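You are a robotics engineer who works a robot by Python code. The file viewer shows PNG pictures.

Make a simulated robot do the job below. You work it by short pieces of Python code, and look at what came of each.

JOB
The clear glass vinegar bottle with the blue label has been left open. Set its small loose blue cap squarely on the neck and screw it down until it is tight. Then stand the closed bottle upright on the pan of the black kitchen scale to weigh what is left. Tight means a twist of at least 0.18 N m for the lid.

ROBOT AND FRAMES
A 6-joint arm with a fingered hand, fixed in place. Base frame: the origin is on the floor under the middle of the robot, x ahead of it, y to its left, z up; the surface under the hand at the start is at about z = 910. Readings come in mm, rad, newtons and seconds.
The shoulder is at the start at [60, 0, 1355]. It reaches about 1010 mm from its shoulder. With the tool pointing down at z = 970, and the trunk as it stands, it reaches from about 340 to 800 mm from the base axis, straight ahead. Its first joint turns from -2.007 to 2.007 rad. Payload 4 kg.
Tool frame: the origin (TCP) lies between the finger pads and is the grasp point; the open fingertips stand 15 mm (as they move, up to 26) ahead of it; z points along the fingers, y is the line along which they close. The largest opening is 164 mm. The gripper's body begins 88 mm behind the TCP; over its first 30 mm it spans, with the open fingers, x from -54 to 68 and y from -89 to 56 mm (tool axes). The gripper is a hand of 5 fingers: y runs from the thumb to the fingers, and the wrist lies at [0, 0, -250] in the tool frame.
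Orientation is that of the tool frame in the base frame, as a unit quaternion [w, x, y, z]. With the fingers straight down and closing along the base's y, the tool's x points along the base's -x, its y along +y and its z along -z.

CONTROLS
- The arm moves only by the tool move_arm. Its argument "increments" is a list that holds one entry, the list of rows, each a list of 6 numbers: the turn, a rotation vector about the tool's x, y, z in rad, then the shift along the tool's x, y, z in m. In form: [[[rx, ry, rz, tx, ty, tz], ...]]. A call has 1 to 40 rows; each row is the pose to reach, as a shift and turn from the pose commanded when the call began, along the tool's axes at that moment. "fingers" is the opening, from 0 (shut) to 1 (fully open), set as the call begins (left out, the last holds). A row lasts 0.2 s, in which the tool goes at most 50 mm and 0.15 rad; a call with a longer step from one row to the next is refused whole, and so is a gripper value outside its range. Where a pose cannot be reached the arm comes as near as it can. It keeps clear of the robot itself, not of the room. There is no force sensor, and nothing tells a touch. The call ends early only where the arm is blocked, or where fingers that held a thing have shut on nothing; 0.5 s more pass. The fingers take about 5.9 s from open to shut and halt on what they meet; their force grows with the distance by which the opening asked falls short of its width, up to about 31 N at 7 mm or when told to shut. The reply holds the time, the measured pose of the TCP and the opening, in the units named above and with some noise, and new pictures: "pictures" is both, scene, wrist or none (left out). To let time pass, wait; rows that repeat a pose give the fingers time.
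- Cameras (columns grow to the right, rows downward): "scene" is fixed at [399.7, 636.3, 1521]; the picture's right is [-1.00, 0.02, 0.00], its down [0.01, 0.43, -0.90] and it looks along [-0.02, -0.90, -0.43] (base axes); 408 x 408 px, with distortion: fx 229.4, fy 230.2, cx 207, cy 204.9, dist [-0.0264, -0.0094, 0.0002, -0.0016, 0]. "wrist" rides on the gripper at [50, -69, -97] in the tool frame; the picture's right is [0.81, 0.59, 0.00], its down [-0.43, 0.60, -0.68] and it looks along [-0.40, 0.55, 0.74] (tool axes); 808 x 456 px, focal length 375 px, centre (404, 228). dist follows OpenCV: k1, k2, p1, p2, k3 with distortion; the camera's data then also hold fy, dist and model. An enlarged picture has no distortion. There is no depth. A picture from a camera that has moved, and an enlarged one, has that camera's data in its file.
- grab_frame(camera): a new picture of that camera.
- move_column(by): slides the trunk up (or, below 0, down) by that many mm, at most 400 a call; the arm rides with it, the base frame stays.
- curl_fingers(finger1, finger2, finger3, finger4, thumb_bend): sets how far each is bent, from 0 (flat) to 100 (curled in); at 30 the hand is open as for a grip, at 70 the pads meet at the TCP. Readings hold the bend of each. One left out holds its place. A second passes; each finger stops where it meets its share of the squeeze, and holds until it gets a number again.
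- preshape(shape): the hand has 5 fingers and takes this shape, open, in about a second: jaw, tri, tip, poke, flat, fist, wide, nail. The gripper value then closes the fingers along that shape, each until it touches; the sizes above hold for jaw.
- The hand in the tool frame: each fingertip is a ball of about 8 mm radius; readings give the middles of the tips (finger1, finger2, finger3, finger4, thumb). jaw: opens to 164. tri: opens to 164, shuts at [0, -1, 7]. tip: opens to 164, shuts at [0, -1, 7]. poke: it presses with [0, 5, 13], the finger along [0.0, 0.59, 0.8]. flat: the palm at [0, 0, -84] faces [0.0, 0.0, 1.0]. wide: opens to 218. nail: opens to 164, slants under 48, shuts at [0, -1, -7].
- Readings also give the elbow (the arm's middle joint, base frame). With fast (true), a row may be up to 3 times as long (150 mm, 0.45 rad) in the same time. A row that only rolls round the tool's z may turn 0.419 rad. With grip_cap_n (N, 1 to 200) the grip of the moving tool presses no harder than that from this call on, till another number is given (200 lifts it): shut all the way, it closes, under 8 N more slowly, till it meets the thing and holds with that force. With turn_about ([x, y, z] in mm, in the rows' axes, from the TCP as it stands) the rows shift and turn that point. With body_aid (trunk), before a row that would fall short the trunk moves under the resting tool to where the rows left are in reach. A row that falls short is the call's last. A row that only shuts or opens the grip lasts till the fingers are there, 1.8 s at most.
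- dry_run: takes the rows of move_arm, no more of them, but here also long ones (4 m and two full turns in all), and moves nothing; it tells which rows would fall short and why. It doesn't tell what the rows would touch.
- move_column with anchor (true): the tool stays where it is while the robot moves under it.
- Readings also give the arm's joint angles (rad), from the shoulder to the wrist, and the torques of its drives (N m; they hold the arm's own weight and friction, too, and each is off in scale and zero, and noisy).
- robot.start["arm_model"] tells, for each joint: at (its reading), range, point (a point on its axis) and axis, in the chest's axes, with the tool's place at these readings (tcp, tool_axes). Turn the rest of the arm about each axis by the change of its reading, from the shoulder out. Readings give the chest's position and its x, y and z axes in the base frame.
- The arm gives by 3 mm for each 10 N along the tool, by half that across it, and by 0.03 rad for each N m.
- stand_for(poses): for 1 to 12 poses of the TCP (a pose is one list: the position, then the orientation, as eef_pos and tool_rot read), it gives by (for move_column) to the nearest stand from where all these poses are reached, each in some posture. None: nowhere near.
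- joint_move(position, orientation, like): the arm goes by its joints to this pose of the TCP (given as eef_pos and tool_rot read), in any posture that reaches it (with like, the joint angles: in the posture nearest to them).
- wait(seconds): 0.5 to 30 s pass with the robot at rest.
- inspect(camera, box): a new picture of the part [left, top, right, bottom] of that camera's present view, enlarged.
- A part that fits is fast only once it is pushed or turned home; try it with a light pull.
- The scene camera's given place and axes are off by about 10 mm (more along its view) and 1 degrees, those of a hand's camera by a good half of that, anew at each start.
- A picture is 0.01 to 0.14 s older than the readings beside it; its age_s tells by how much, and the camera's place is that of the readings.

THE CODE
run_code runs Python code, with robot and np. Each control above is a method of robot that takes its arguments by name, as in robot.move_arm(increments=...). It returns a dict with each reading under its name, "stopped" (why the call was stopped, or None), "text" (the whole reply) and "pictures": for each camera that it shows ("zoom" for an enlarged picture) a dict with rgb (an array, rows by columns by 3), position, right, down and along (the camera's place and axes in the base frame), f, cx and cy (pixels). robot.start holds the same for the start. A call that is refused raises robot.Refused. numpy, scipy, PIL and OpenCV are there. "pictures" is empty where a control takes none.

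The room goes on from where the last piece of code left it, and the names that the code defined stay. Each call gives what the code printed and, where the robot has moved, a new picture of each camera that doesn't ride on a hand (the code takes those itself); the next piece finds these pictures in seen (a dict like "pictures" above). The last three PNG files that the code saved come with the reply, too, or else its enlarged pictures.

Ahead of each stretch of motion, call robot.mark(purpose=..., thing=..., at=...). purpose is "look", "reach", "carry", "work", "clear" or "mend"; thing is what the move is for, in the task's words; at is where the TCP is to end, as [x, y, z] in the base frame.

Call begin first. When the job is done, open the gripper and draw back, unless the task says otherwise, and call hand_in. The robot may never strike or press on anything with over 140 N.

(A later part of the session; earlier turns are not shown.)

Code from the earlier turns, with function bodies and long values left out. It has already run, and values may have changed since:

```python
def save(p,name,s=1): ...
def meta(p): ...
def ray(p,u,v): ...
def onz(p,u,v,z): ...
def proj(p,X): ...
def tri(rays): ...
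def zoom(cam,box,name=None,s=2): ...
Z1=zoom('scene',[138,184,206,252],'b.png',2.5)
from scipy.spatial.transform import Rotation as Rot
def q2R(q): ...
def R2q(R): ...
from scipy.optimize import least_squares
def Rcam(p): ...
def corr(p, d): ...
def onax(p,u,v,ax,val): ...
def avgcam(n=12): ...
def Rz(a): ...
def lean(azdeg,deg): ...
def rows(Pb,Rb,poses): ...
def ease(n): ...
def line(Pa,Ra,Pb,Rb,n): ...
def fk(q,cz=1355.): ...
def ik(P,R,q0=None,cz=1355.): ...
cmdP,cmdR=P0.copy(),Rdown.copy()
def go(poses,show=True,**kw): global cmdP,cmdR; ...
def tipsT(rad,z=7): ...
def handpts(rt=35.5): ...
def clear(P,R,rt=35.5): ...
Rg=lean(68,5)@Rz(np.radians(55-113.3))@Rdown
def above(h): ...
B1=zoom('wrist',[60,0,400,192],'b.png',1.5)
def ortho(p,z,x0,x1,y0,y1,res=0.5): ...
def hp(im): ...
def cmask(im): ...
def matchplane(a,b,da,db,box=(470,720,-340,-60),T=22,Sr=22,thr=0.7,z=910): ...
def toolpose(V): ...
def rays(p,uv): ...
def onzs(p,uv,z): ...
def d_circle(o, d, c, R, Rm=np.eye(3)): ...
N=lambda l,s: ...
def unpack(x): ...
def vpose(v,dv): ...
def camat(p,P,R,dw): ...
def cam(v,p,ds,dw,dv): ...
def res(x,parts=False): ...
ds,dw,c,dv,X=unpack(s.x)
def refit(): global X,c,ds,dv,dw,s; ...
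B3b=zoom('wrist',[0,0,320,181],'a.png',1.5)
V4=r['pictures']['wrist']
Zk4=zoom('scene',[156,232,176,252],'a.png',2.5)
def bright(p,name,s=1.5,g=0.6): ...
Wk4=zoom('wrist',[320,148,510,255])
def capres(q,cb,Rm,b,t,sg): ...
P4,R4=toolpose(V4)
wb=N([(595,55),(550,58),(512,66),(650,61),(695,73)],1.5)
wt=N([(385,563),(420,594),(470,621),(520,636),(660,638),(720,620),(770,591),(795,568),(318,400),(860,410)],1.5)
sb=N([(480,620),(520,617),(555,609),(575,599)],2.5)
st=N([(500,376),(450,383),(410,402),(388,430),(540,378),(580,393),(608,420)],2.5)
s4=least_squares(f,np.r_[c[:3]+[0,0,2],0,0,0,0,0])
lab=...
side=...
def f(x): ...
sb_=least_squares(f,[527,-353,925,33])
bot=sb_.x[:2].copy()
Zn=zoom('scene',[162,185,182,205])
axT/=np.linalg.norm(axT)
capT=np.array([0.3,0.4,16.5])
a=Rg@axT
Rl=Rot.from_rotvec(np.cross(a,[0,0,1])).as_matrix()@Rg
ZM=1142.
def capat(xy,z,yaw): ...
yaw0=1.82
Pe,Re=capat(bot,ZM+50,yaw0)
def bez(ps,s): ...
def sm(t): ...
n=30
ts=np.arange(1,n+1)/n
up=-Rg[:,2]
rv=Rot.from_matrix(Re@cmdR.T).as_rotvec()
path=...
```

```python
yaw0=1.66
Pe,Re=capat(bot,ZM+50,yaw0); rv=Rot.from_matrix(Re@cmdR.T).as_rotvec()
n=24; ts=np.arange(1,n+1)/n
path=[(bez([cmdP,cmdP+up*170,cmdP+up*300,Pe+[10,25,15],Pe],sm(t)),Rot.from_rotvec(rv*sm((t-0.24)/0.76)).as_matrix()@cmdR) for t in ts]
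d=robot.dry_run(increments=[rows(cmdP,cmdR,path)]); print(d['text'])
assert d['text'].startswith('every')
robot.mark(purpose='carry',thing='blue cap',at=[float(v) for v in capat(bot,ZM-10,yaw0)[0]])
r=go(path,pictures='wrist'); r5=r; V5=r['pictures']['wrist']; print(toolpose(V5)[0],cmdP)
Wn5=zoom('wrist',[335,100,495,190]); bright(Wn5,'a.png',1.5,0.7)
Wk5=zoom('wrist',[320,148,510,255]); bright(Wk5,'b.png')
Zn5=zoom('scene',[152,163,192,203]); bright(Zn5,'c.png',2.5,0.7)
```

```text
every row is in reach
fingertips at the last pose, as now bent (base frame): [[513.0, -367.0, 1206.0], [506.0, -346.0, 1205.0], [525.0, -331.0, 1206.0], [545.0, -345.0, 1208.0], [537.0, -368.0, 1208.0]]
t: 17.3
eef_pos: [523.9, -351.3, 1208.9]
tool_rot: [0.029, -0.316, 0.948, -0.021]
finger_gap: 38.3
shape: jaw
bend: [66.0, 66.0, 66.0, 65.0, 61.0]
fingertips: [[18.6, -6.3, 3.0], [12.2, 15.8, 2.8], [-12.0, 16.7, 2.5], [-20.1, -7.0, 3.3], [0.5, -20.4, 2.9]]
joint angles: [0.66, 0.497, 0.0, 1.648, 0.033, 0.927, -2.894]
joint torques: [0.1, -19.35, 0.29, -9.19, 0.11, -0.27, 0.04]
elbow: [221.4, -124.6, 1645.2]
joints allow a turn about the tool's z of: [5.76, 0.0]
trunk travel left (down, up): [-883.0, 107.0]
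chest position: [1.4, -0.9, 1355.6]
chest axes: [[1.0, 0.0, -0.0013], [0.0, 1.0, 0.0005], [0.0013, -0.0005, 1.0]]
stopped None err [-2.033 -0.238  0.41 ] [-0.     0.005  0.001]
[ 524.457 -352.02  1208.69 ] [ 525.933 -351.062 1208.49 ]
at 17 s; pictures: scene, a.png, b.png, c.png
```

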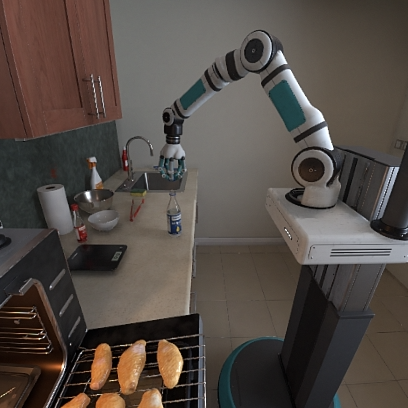

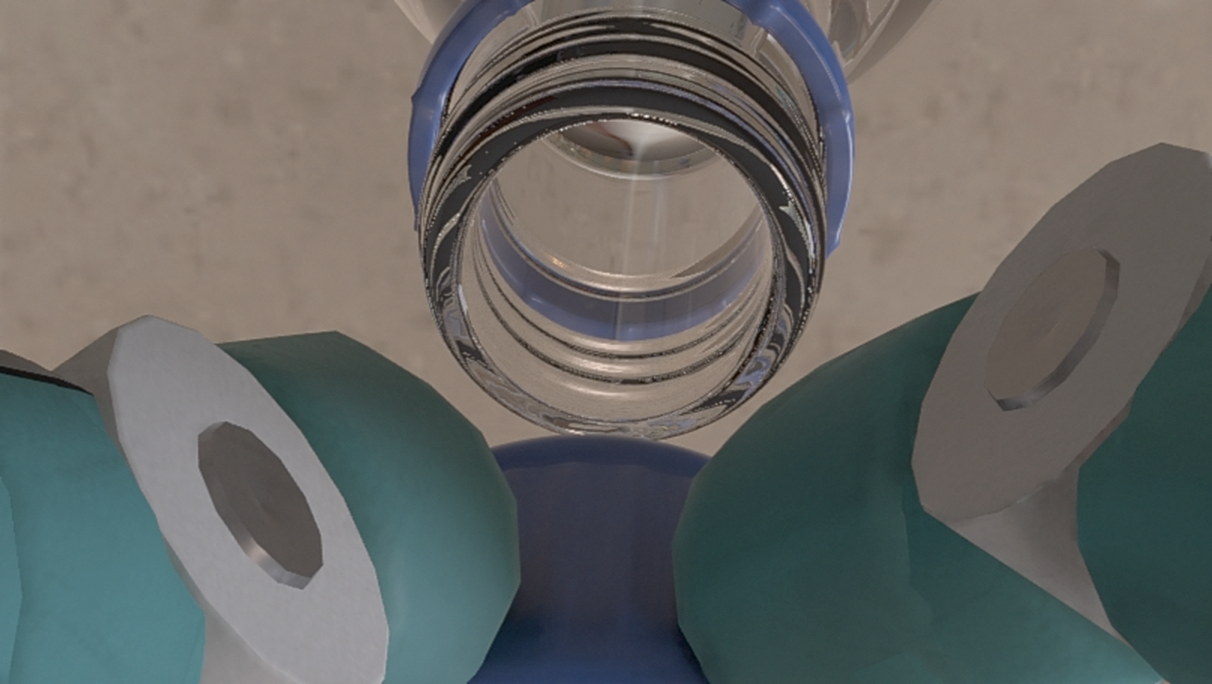

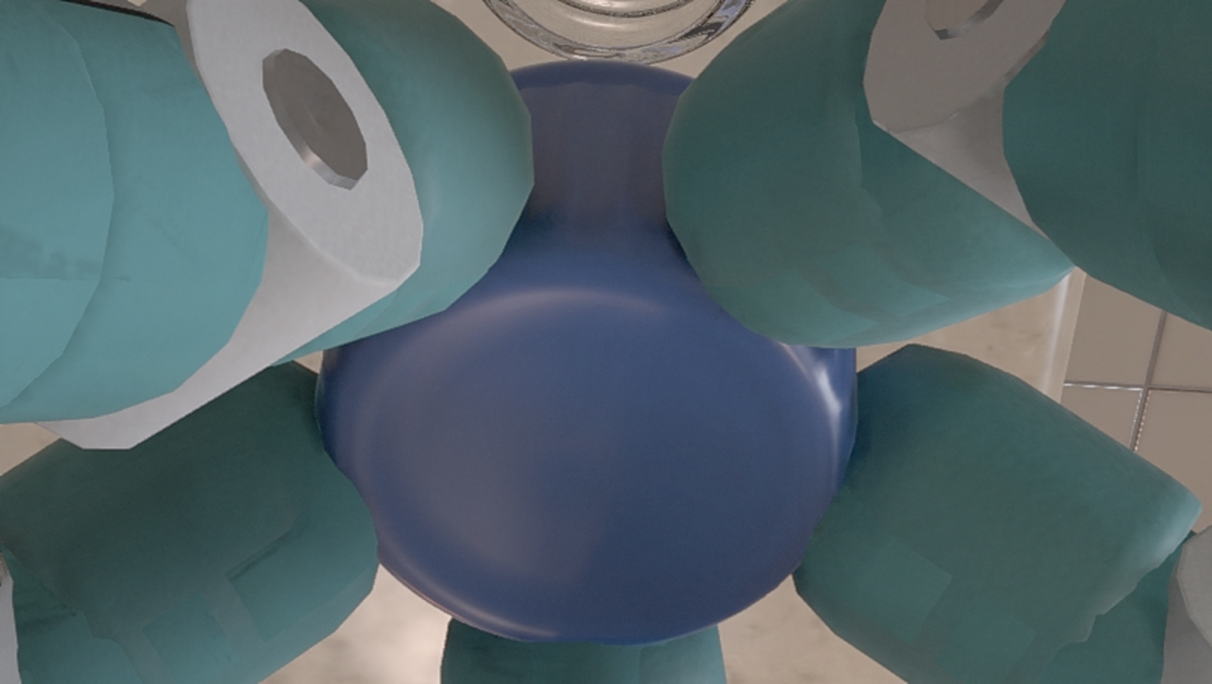

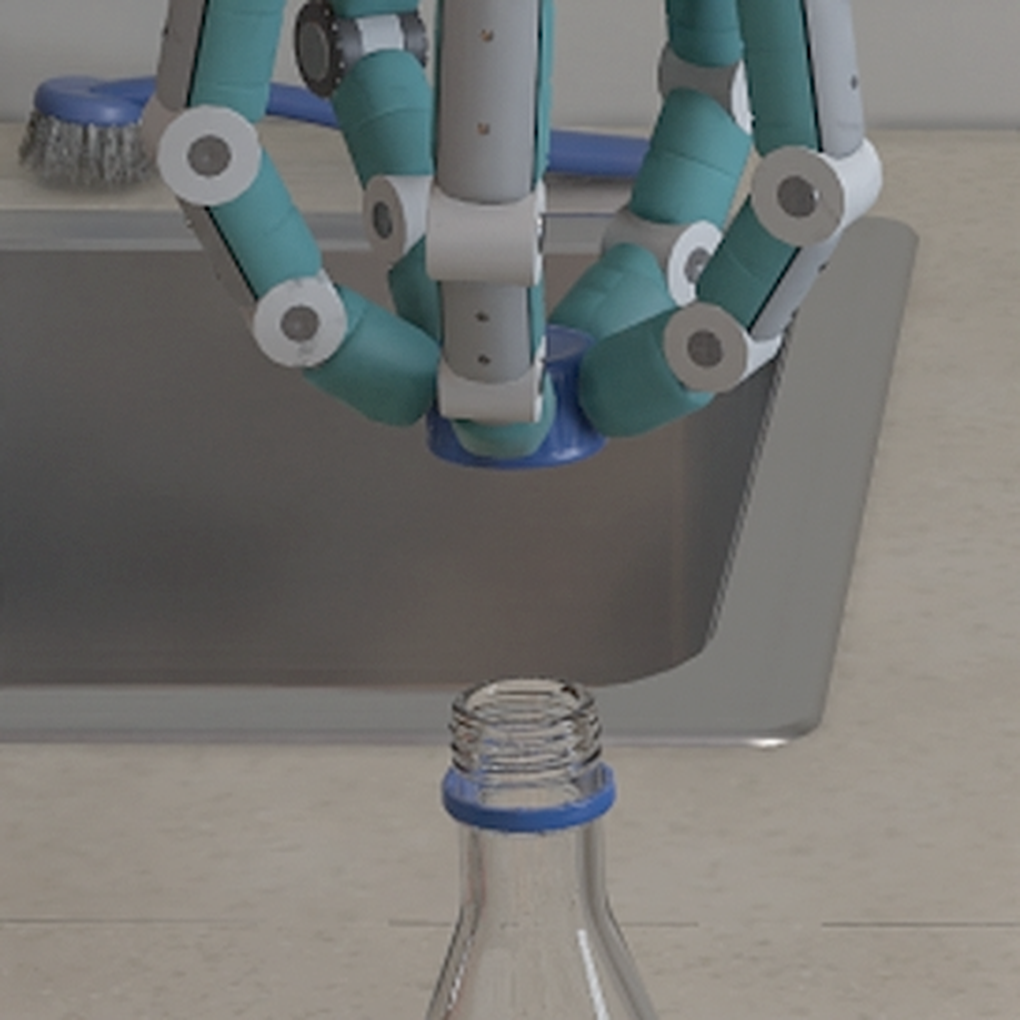

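```python
wb=N([(595,60),(550,63),(513,70),(650,66),(690,77)],1.5); wt=N([(385,568),(420,597),(470,624),(520,639),(660,641),(720,622),(770,592),(790,575),(315,400),(857,410)],1.5)
sb=N([(510,468),(470,467),(440,460),(560,464),(590,455),(428,448),(605,442)],2.5); st=N([(560,327),(585,333)],2.5)
wi=N([(635,119),(560,131),(510,157),(480,195),(700,140),(745,180),(770,225)],1.5)
wo=N([(640,439),(560,433),(500,405),(450,352),(430,305),(700,428),(760,388),(800,335)],1.5)
wr=N([(408,165),(420,85),(450,25),(853,150),(842,70),(810,10)],1.5)
sr=N([(530,832),(480,827),(450,813),(580,826),(608,810),(442,798),(615,793)],2.5); so=N([(525,677),(480,686),(570,683),(449,712),(598,706)],2.5)
def f(x):
    Rm=Rot.from_rotvec([x[3],x[4],0]).as_matrix(); sh=x[5:8]; M=x[8:11]; ri_,ro,rr,hr=x[11:15]
    qw,qs=corr(Wn5,dw),corr(Zn5,ds)
    return np.r_[capres(corr(Wk5,dw),x[:3],Rm,wb,wt,0.12),capres(qs,x[:3]+sh,Rm,sb,st,0.25),sh/1.0,
      d_circle(*rays(qw,wi),M-[0,0,0.3],ri_)/0.2,(d_circle(*rays(qw,wo),M-[0,0,1],ro-1)-1)/0.15,d_circle(*rays(qw,wr),M-[0,0,hr-0.5],rr)/0.2,
      d_circle(*rays(qs,sr),M+sh-[0,0,hr],rr)/0.25,(d_circle(*rays(qs,so),M+sh-[0,0,1],ro-1)-1)/0.3]
s5=least_squares(f,np.r_[bot,ZM+50,0,0,0,0,0,bot,ZM,10,12.8,15.3,19]); print(s5.x,np.degrees(s5.x[3:5]),np.sqrt(np.diag(np.linalg.inv(s5.jac.T@s5.jac))),s5.fun,sep='\n')
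P5,R5=toolpose(V5)
print('cap in tool',R5.T@(s5.x[:3]-P5),R5.T@Rot.from_rotvec([s5.x[3],s5.x[4],0]).as_matrix()[:,2]); print('mouth - cap',s5.x[8:11]-s5.x[:3])
save(V5,'a.png',1.5)
```

```text
[ 525.427 -351.444 1191.699    0.031   -0.005    0.246    0.41    -0.763  526.456 -351.256 1143.244   10.239   12.982   15.488   18.618]
[ 1.756 -0.281]
[0.137 0.199 0.191 0.013 0.011 0.124 0.679 0.355 0.053 0.154 0.268 0.125 0.112 0.08  0.237]
[-0.343 -0.401 -0.072 -0.481 -0.545 -0.268  0.047  0.116 -0.433 -0.309 -0.068 -0.222 -0.196  2.101  2.779 -0.308  0.828  1.185 -0.07  -0.466 -0.783
 -0.839 -0.347  0.674  0.246  0.41  -0.763  0.351 -0.506  0.377  0.03   0.189 -0.311 -0.116 -0.85   0.327  0.848  0.357 -0.515  0.405 -0.643 -0.631
  1.243 -0.946 -1.349 -0.305  0.39   1.145  0.347 -0.596 -1.656  1.703  0.114  0.587 -0.193  0.755 -0.384 -0.124  1.067  0.328]
cap in tool [-0.401  0.835 17.004] [-0.02  -0.078 -0.997]
mouth - cap [  1.029   0.188 -48.455]
at 17 s; pictures: a.png
```

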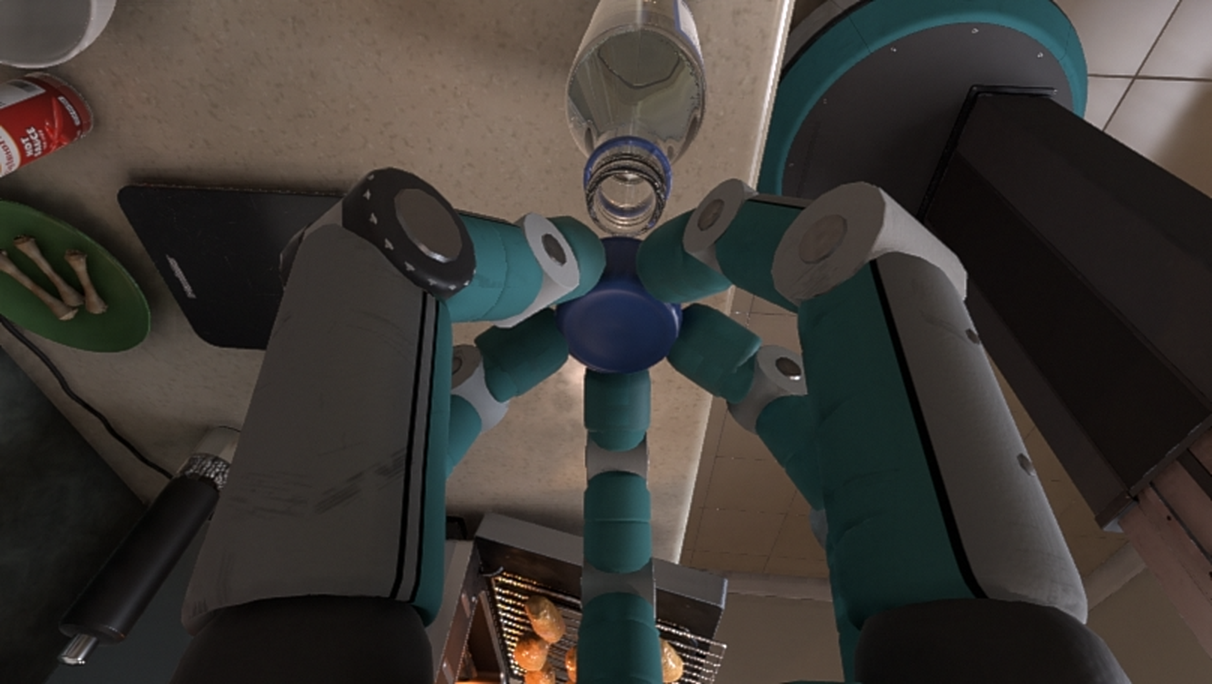

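```python
M=s5.x[8:11].copy(); NK=s5.x[11:15].copy(); capT5=R5.T@(s5.x[:3]-P5)
r=go(line(cmdP,cmdR,cmdP+[1.0,0.2,-46.0],cmdR,7),pictures='wrist'); r6=r; V6=r['pictures']['wrist']; P6,R6=toolpose(V6); print(P6+R6@capT5-M)
Wn6=zoom('wrist',[335,110,495,200]); bright(Wn6,'a.png',1.5,0.7)
Zn6=zoom('scene',[152,170,192,210]); bright(Zn6,'c.png',2.5,0.7)
```

```text
t: 19.1
eef_pos: [524.9, -351.1, 1163.4]
tool_rot: [0.029, -0.316, 0.948, -0.021]
finger_gap: 38.3
shape: jaw
bend: [66.0, 66.0, 66.0, 65.0, 61.0]
fingertips: [[18.6, -6.3, 3.0], [12.2, 15.8, 2.8], [-12.0, 16.7, 2.5], [-20.1, -7.0, 3.3], [0.2, -20.8, 3.9]]
joint angles: [0.658, 0.564, 0.0, 1.669, 0.035, 0.841, -2.896]
joint torques: [0.28, -19.98, 0.22, -9.3, 0.17, -0.22, -0.01]
elbow: [232.7, -134.4, 1630.7]
joints allow a turn about the tool's z of: [5.76, 0.0]
trunk travel left (down, up): [-883.0, 107.0]
chest position: [1.5, -0.9, 1355.6]
chest axes: [[1.0, 0.0, -0.0013], [0.0, 1.0, 0.0005], [0.0013, -0.0005, 1.0]]
stopped None err [-2.033 -0.238  0.91 ] [-0.     0.005  0.001]
[ 0.591 -0.787  5.595]
at 19 s; pictures: scene, a.png, c.png
```

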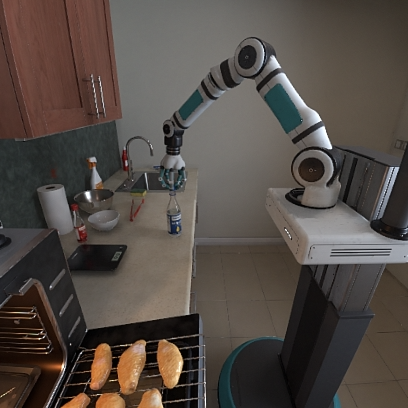

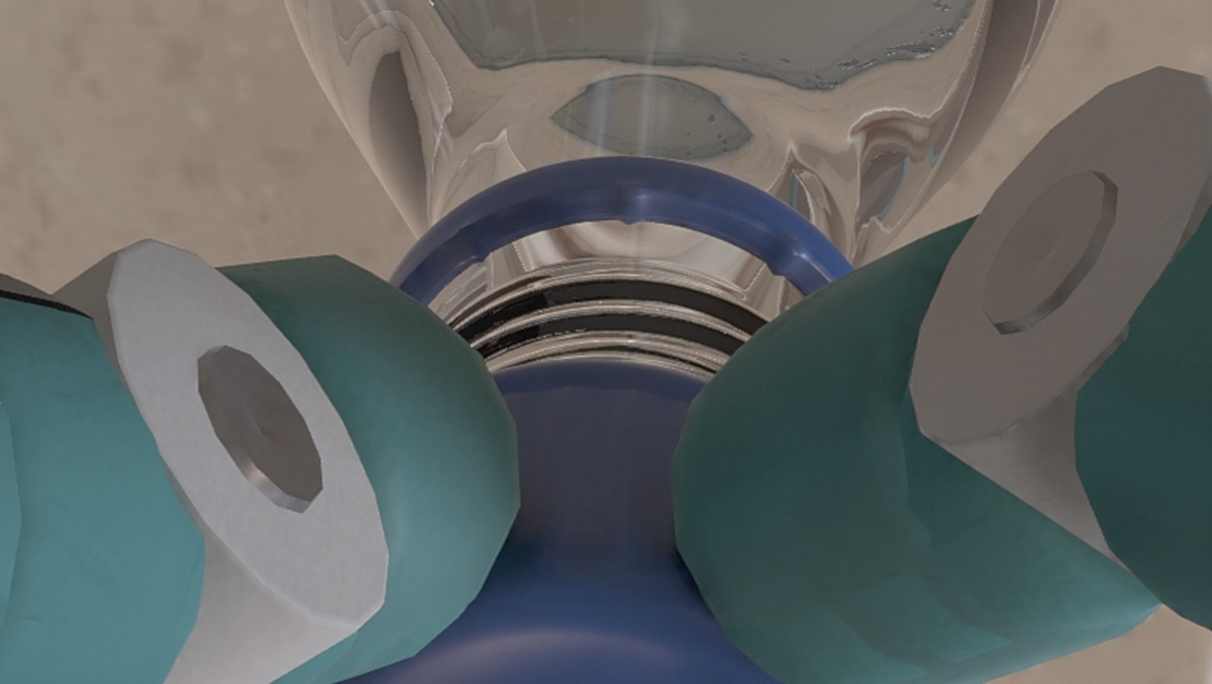

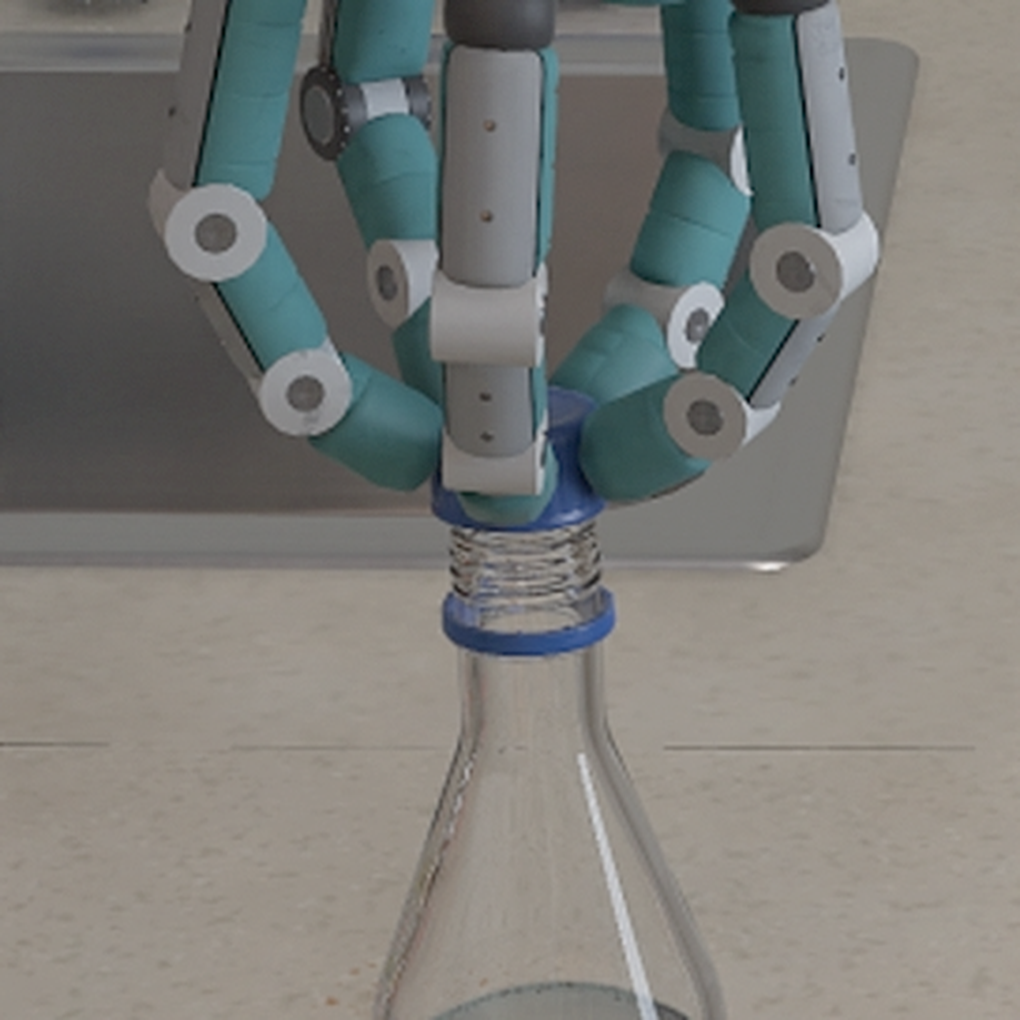

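```python
def relfit(Wn,Zn,wr,wc,sr,sc):
    qw,qs=corr(Wn,dw),corr(Zn,ds); P,R=toolpose(Wn)
    def f(x):
        cb,rg,sh=x[:3],x[3:6],x[6:9]
        return np.r_[d_circle(*rays(qw,wc),cb+[0,0,.2],c[3])/0.12,d_circle(*rays(qw,wr),rg+[0,0,.5],NK[2])/0.12,d_circle(*rays(qs,sc),cb+sh+[0,0,.2],c[3])/0.25,d_circle(*rays(qs,sr),rg+sh,NK[2])/0.25,sh/1.5,(cb-(P+R@capT5))/0.5]
    s=least_squares(f,np.r_[P+R@capT5,M-[0,0,18.6],0,0,0]); print(s.x,'rms',np.sqrt(np.mean(s.fun**2))); return s.x[:3]-s.x[3:6]
rel=relfit(Wn6,Zn6,N([(630,156),(550,165),(480,192),(430,230),(395,275),(700,165),(770,192),(820,228),(850,264)],1.5),N([(605,360),(550,362),(500,372),(660,367),(700,380)],1.5),
 N([(530,656),(480,651),(450,637),(580,650),(608,634),(442,622),(615,617)],2.5),N([(520,531),(470,528),(445,521),(560,527),(590,517),(432,510),(607,503)],2.5))
print(rel)
Zb0=zoom('scene',[150,190,198,238],'a.png',2.5)
```

```text
[ 527.09  -352.01  1148.536  526.399 -351.71  1125.287    0.203   -0.2     -2.011] rms 0.5604554294601485
[ 0.691 -0.3   23.248]
at 19 s; pictures: a.png
```

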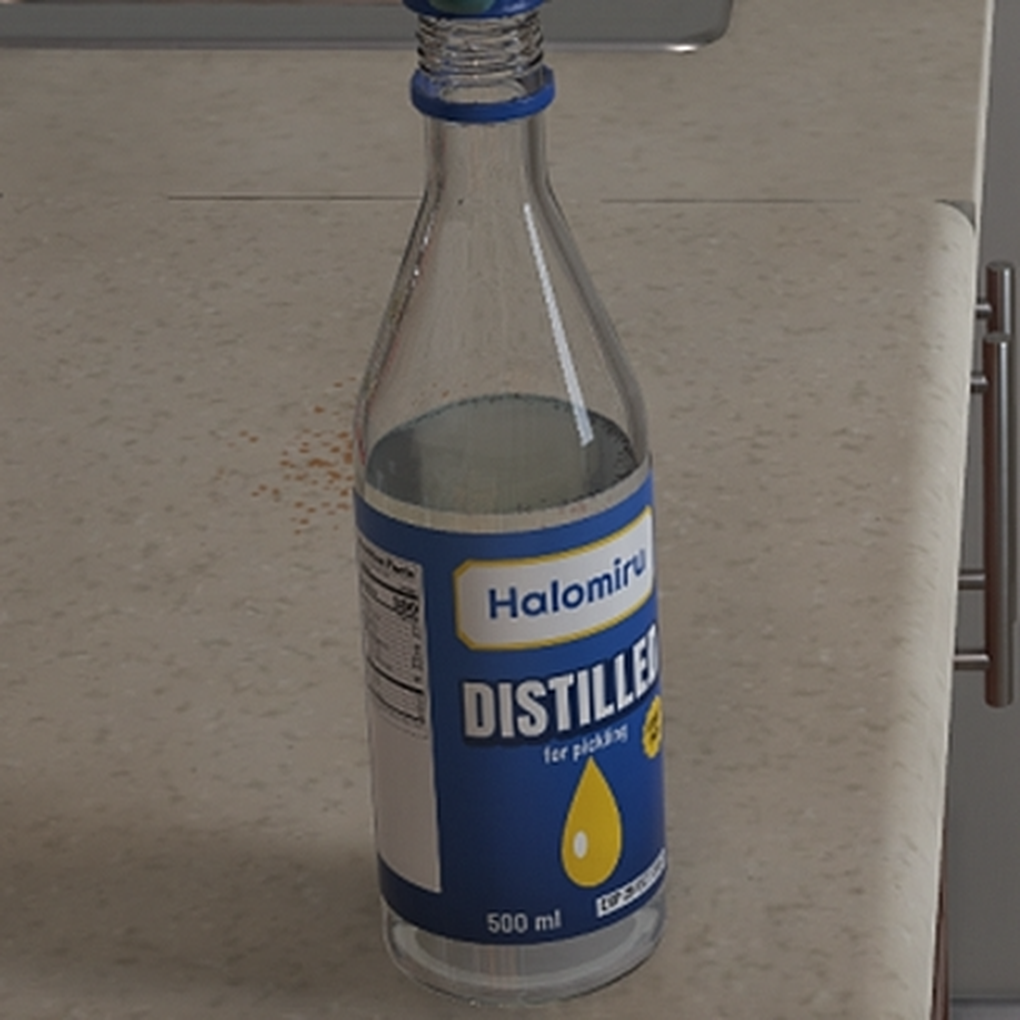

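```python
r=go(line(cmdP,cmdR,cmdP+[-0.4,0.25,-15.0],cmdR,6),pictures='wrist'); r7=r; V7=r['pictures']['wrist']; P7,R7=toolpose(V7); print(P7+R7@capT5-M)
Wn7=zoom('wrist',[335,110,495,200]); bright(Wn7,'a.png',1.5,0.7)
Zn7=zoom('scene',[152,170,192,210]); bright(Zn7,'b.png',2.5,0.7)
Zb=zoom('scene',[150,190,198,238],'c.png',2.5)
```

```text
t: 21.1
eef_pos: [524.9, -350.1, 1148.4]
tool_rot: [0.03, -0.316, 0.948, -0.024]
finger_gap: 38.3
shape: jaw
bend: [66.0, 66.0, 66.0, 65.0, 61.0]
fingertips: [[18.6, -6.3, 3.0], [12.2, 15.8, 2.8], [-12.0, 16.7, 2.5], [-20.1, -7.0, 3.3], [-0.9, -21.0, 3.0]]
joint angles: [0.658, 0.583, 0.0, 1.681, 0.035, 0.806, -2.896]
joint torques: [-0.07, -20.79, 0.25, -8.65, 0.13, 0.13, 0.06]
elbow: [240.3, -138.4, 1627.6]
joints allow a turn about the tool's z of: [5.76, 0.0]
trunk travel left (down, up): [-883.0, 107.0]
chest position: [1.7, -1.2, 1355.6]
chest axes: [[1.0, 0.0, -0.0015], [0.0, 1.0, 0.0006], [0.0015, -0.0006, 1.0]]
stopped None err [-1.633  0.512  0.91 ] [-0.005  0.001  0.001]
[ -0.551   0.249 -11.18 ]
at 21 s; pictures: scene, a.png, b.png, c.png
```

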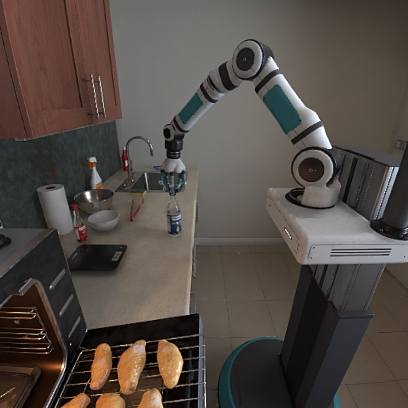

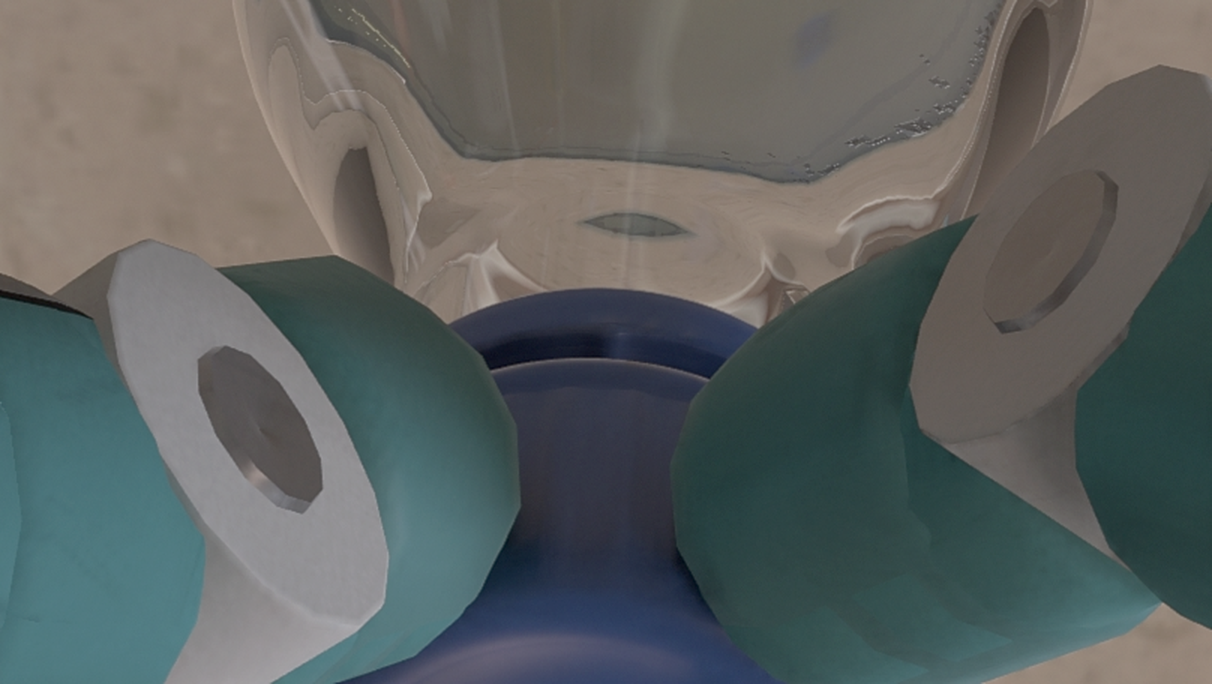

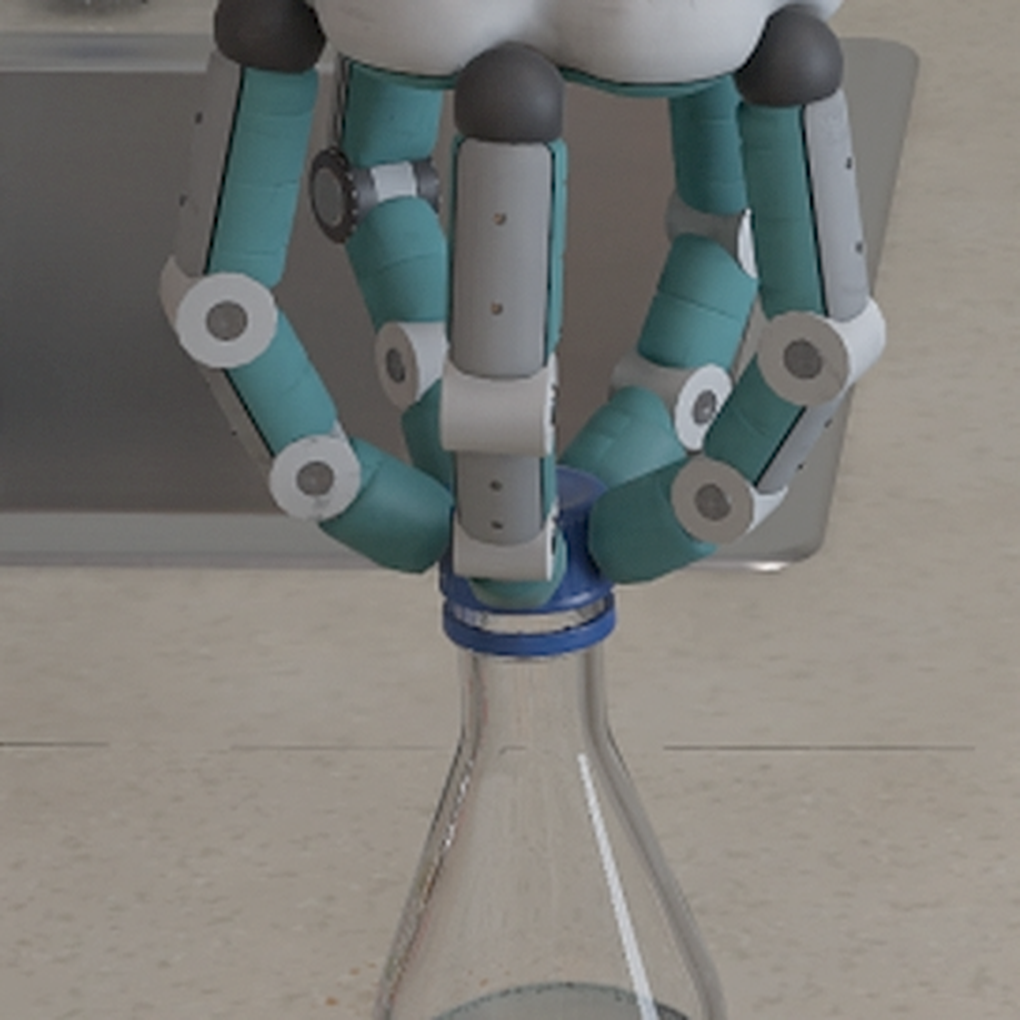

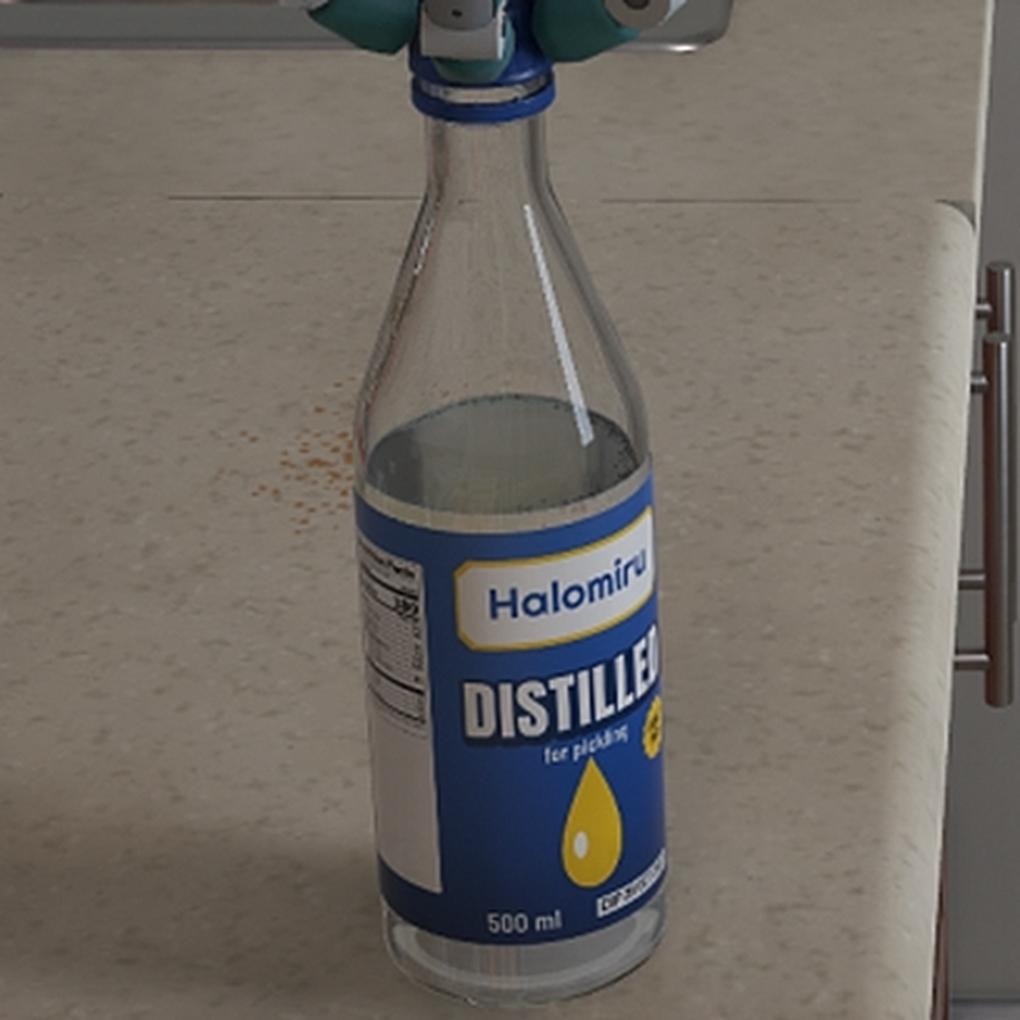

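```python
capT=np.array([-0.2,0.6,16.8]); C0=cmdP+cmdR@capT; Rs0=cmdR.copy()
def scr(th,dz):
    R=Rz(-th)@Rs0; return C0+[0,0,-dz]-R@capT,R
def look():
    global Wn,Zn,Zb
    Wn=zoom('wrist',[290,100,540,241]); bright(Wn,'a.png',1.5,0.7)
    Zn=zoom('scene',[152,170,192,210]); bright(Zn,'b.png',2.5,0.7)
    Zb=zoom('scene',[150,190,198,238],'c.png',2.5)
    P,R=toolpose(Wn); print('cap-mouth',P+R@capT5-M)
robot.mark(purpose='work',thing='blue cap',at=[float(v) for v in scr(5.5,7)[0]])
path=[scr(0,1.5),scr(0,3.0)]+[scr(th,3.0+0.5*th) for th in np.cumsum([0.04,0.09]+[0.14]*14+[0.08,0.03])]
r=go(path); TH_=2.2; look()
```

```text
t: 25.4
eef_pos: [528.1, -350.3, 1145.2]
tool_rot: [-0.007, 0.7, 0.713, -0.038]
finger_gap: 38.3
shape: jaw
bend: [66.0, 66.0, 66.0, 65.0, 61.0]
fingertips: [[18.1, -6.6, 3.3], [11.8, 15.9, 2.5], [-12.0, 16.7, 2.5], [-20.1, -7.0, 3.3], [-0.2, -21.1, 3.5]]
joint angles: [0.613, 0.649, 0.0, 1.578, -0.087, 0.941, -0.579]
joint torques: [0.09, -18.73, 0.27, -8.09, 0.16, -0.22, 0.08]
elbow: [260.9, -139.5, 1612.8]
joints allow a turn about the tool's z of: [3.491, -2.443]
trunk travel left (down, up): [-883.0, 107.0]
chest position: [1.2, -0.6, 1355.6]
chest axes: [[1.0, 0.0, -0.0011], [0.0, 1.0, 0.0002], [0.0011, -0.0002, 1.0]]
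stopped None err [ 0.12 -0.91  1.81] [0.003 0.003 0.005]
cap-mouth [  0.909   0.707 -11.915]
at 25 s; pictures: scene, a.png, b.png, c.png
```

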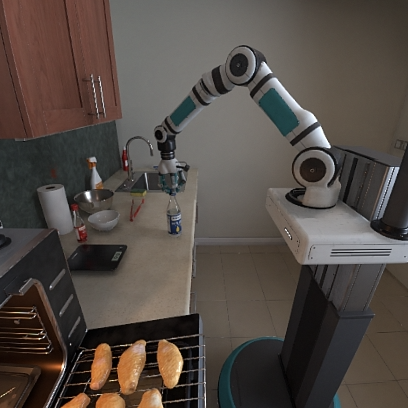

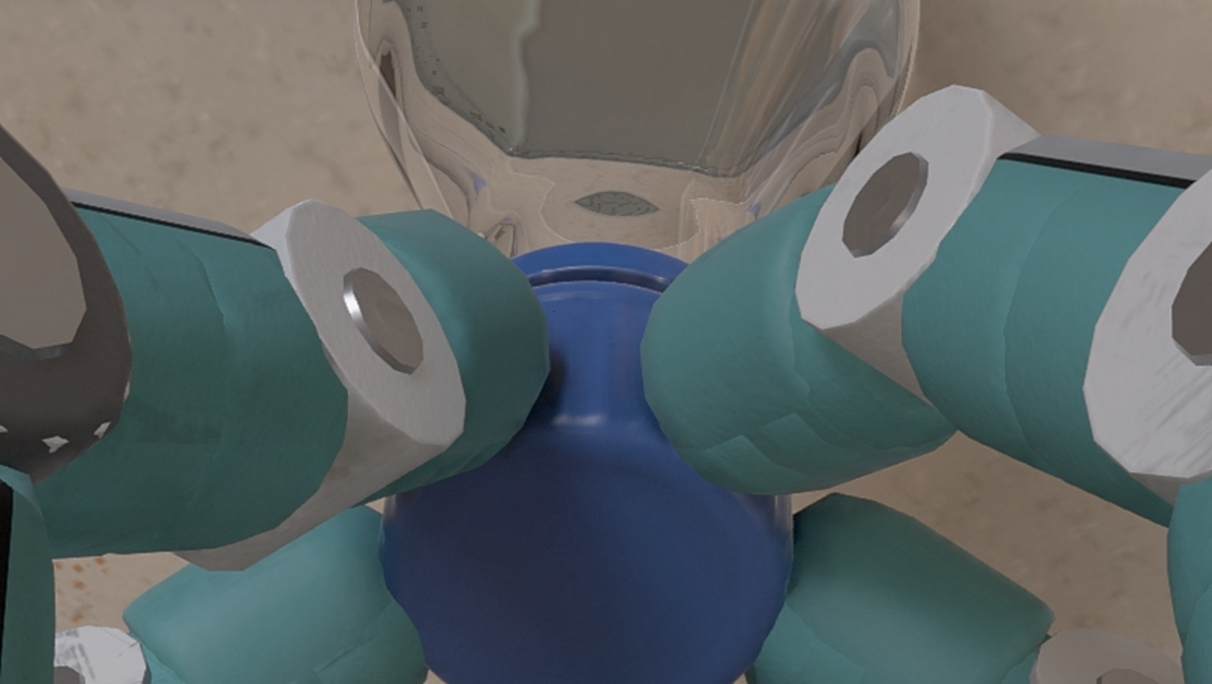

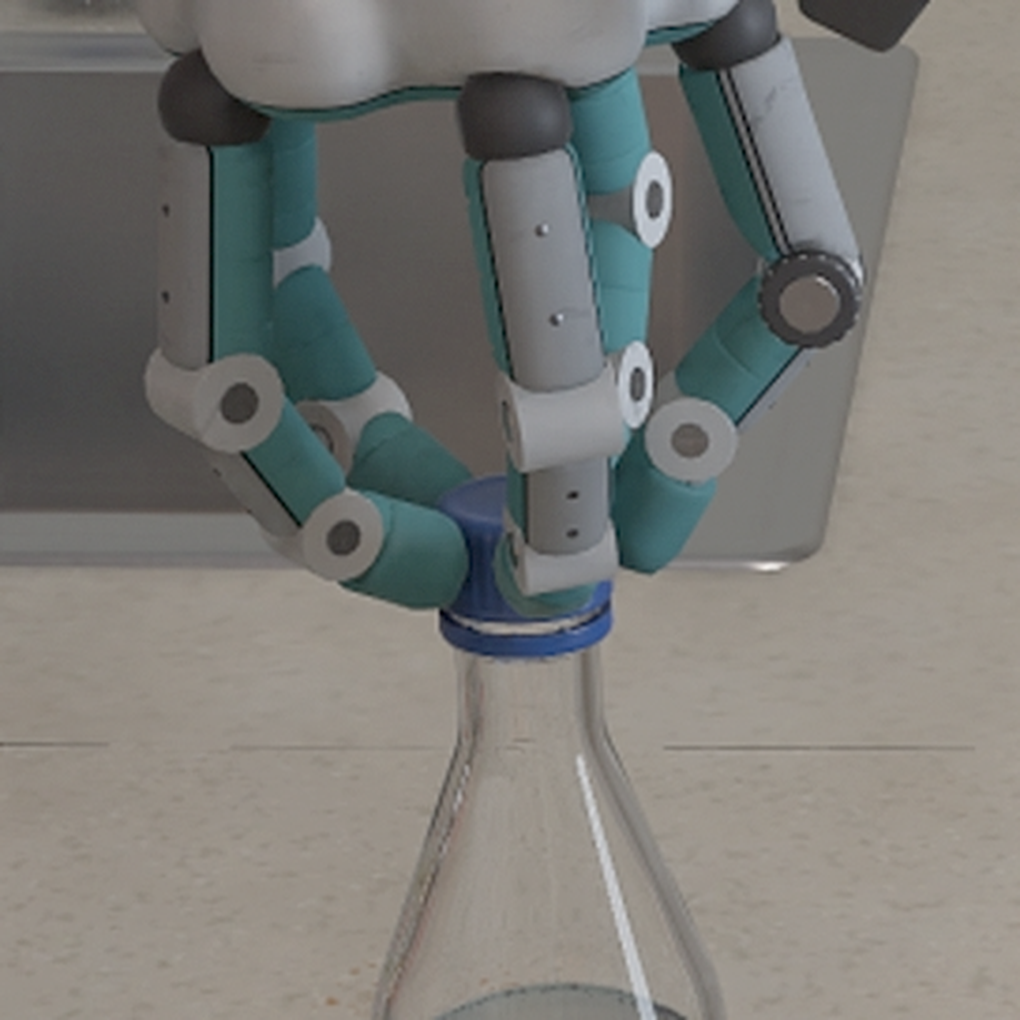

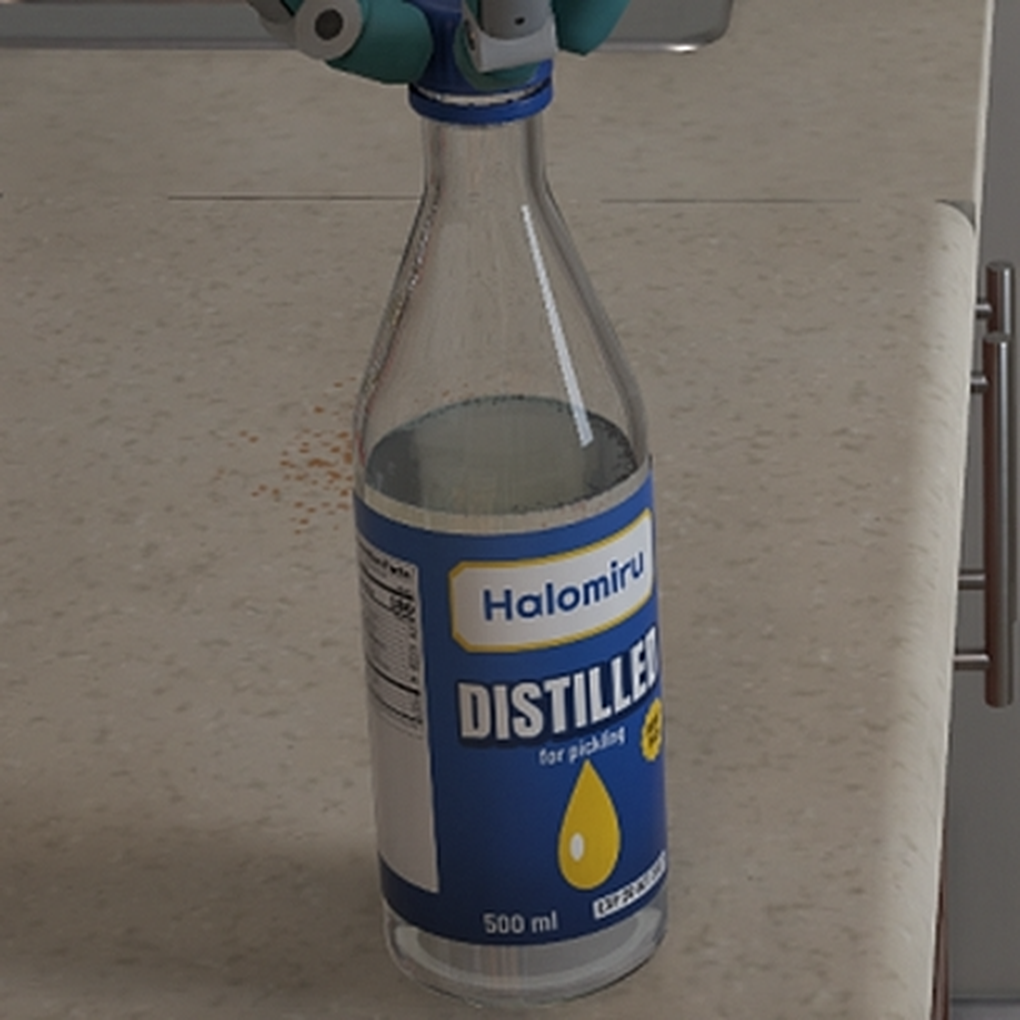

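```python
ths=2.2+np.cumsum([0.04,0.09]+[0.14]*13+[0.08,0.03]); print(ths[-1])
path=[scr(th,4.1+(th-2.2)/(ths[-1]-2.2)*3.7) for th in ths]
r=go(path); TH_=ths[-1]; DZ=7.8; look()
```

```text
4.260000000000001
t: 29.2
eef_pos: [526.6, -351.7, 1145.0]
tool_rot: [-0.034, 0.971, -0.234, -0.015]
finger_gap: 38.2
shape: jaw
bend: [66.0, 67.0, 66.0, 65.0, 62.0]
fingertips: [[18.1, -6.6, 3.3], [11.8, 15.9, 2.5], [-12.0, 16.7, 2.5], [-20.1, -7.0, 3.3], [-0.2, -21.1, 3.5]]
joint angles: [0.667, 0.674, 0.0, 1.541, 0.059, 0.981, 1.344]
joint torques: [0.12, -16.98, 0.25, -6.73, -0.06, -0.29, 0.0]
elbow: [258.4, -155.9, 1607.9]
joints allow a turn about the tool's z of: [1.571, -4.363]
trunk travel left (down, up): [-883.0, 107.0]
chest position: [0.9, -0.5, 1355.7]
chest axes: [[1.0, 0.0, -0.0009], [0.0, 1.0, 0.0001], [0.0009, -0.0001, 1.0]]
stopped None err [-1.637 -0.506  5.31 ] [-0.002  0.     0.003]
cap-mouth [  3.656   0.499 -13.943]
at 29 s; pictures: scene, a.png, b.png, c.png
```

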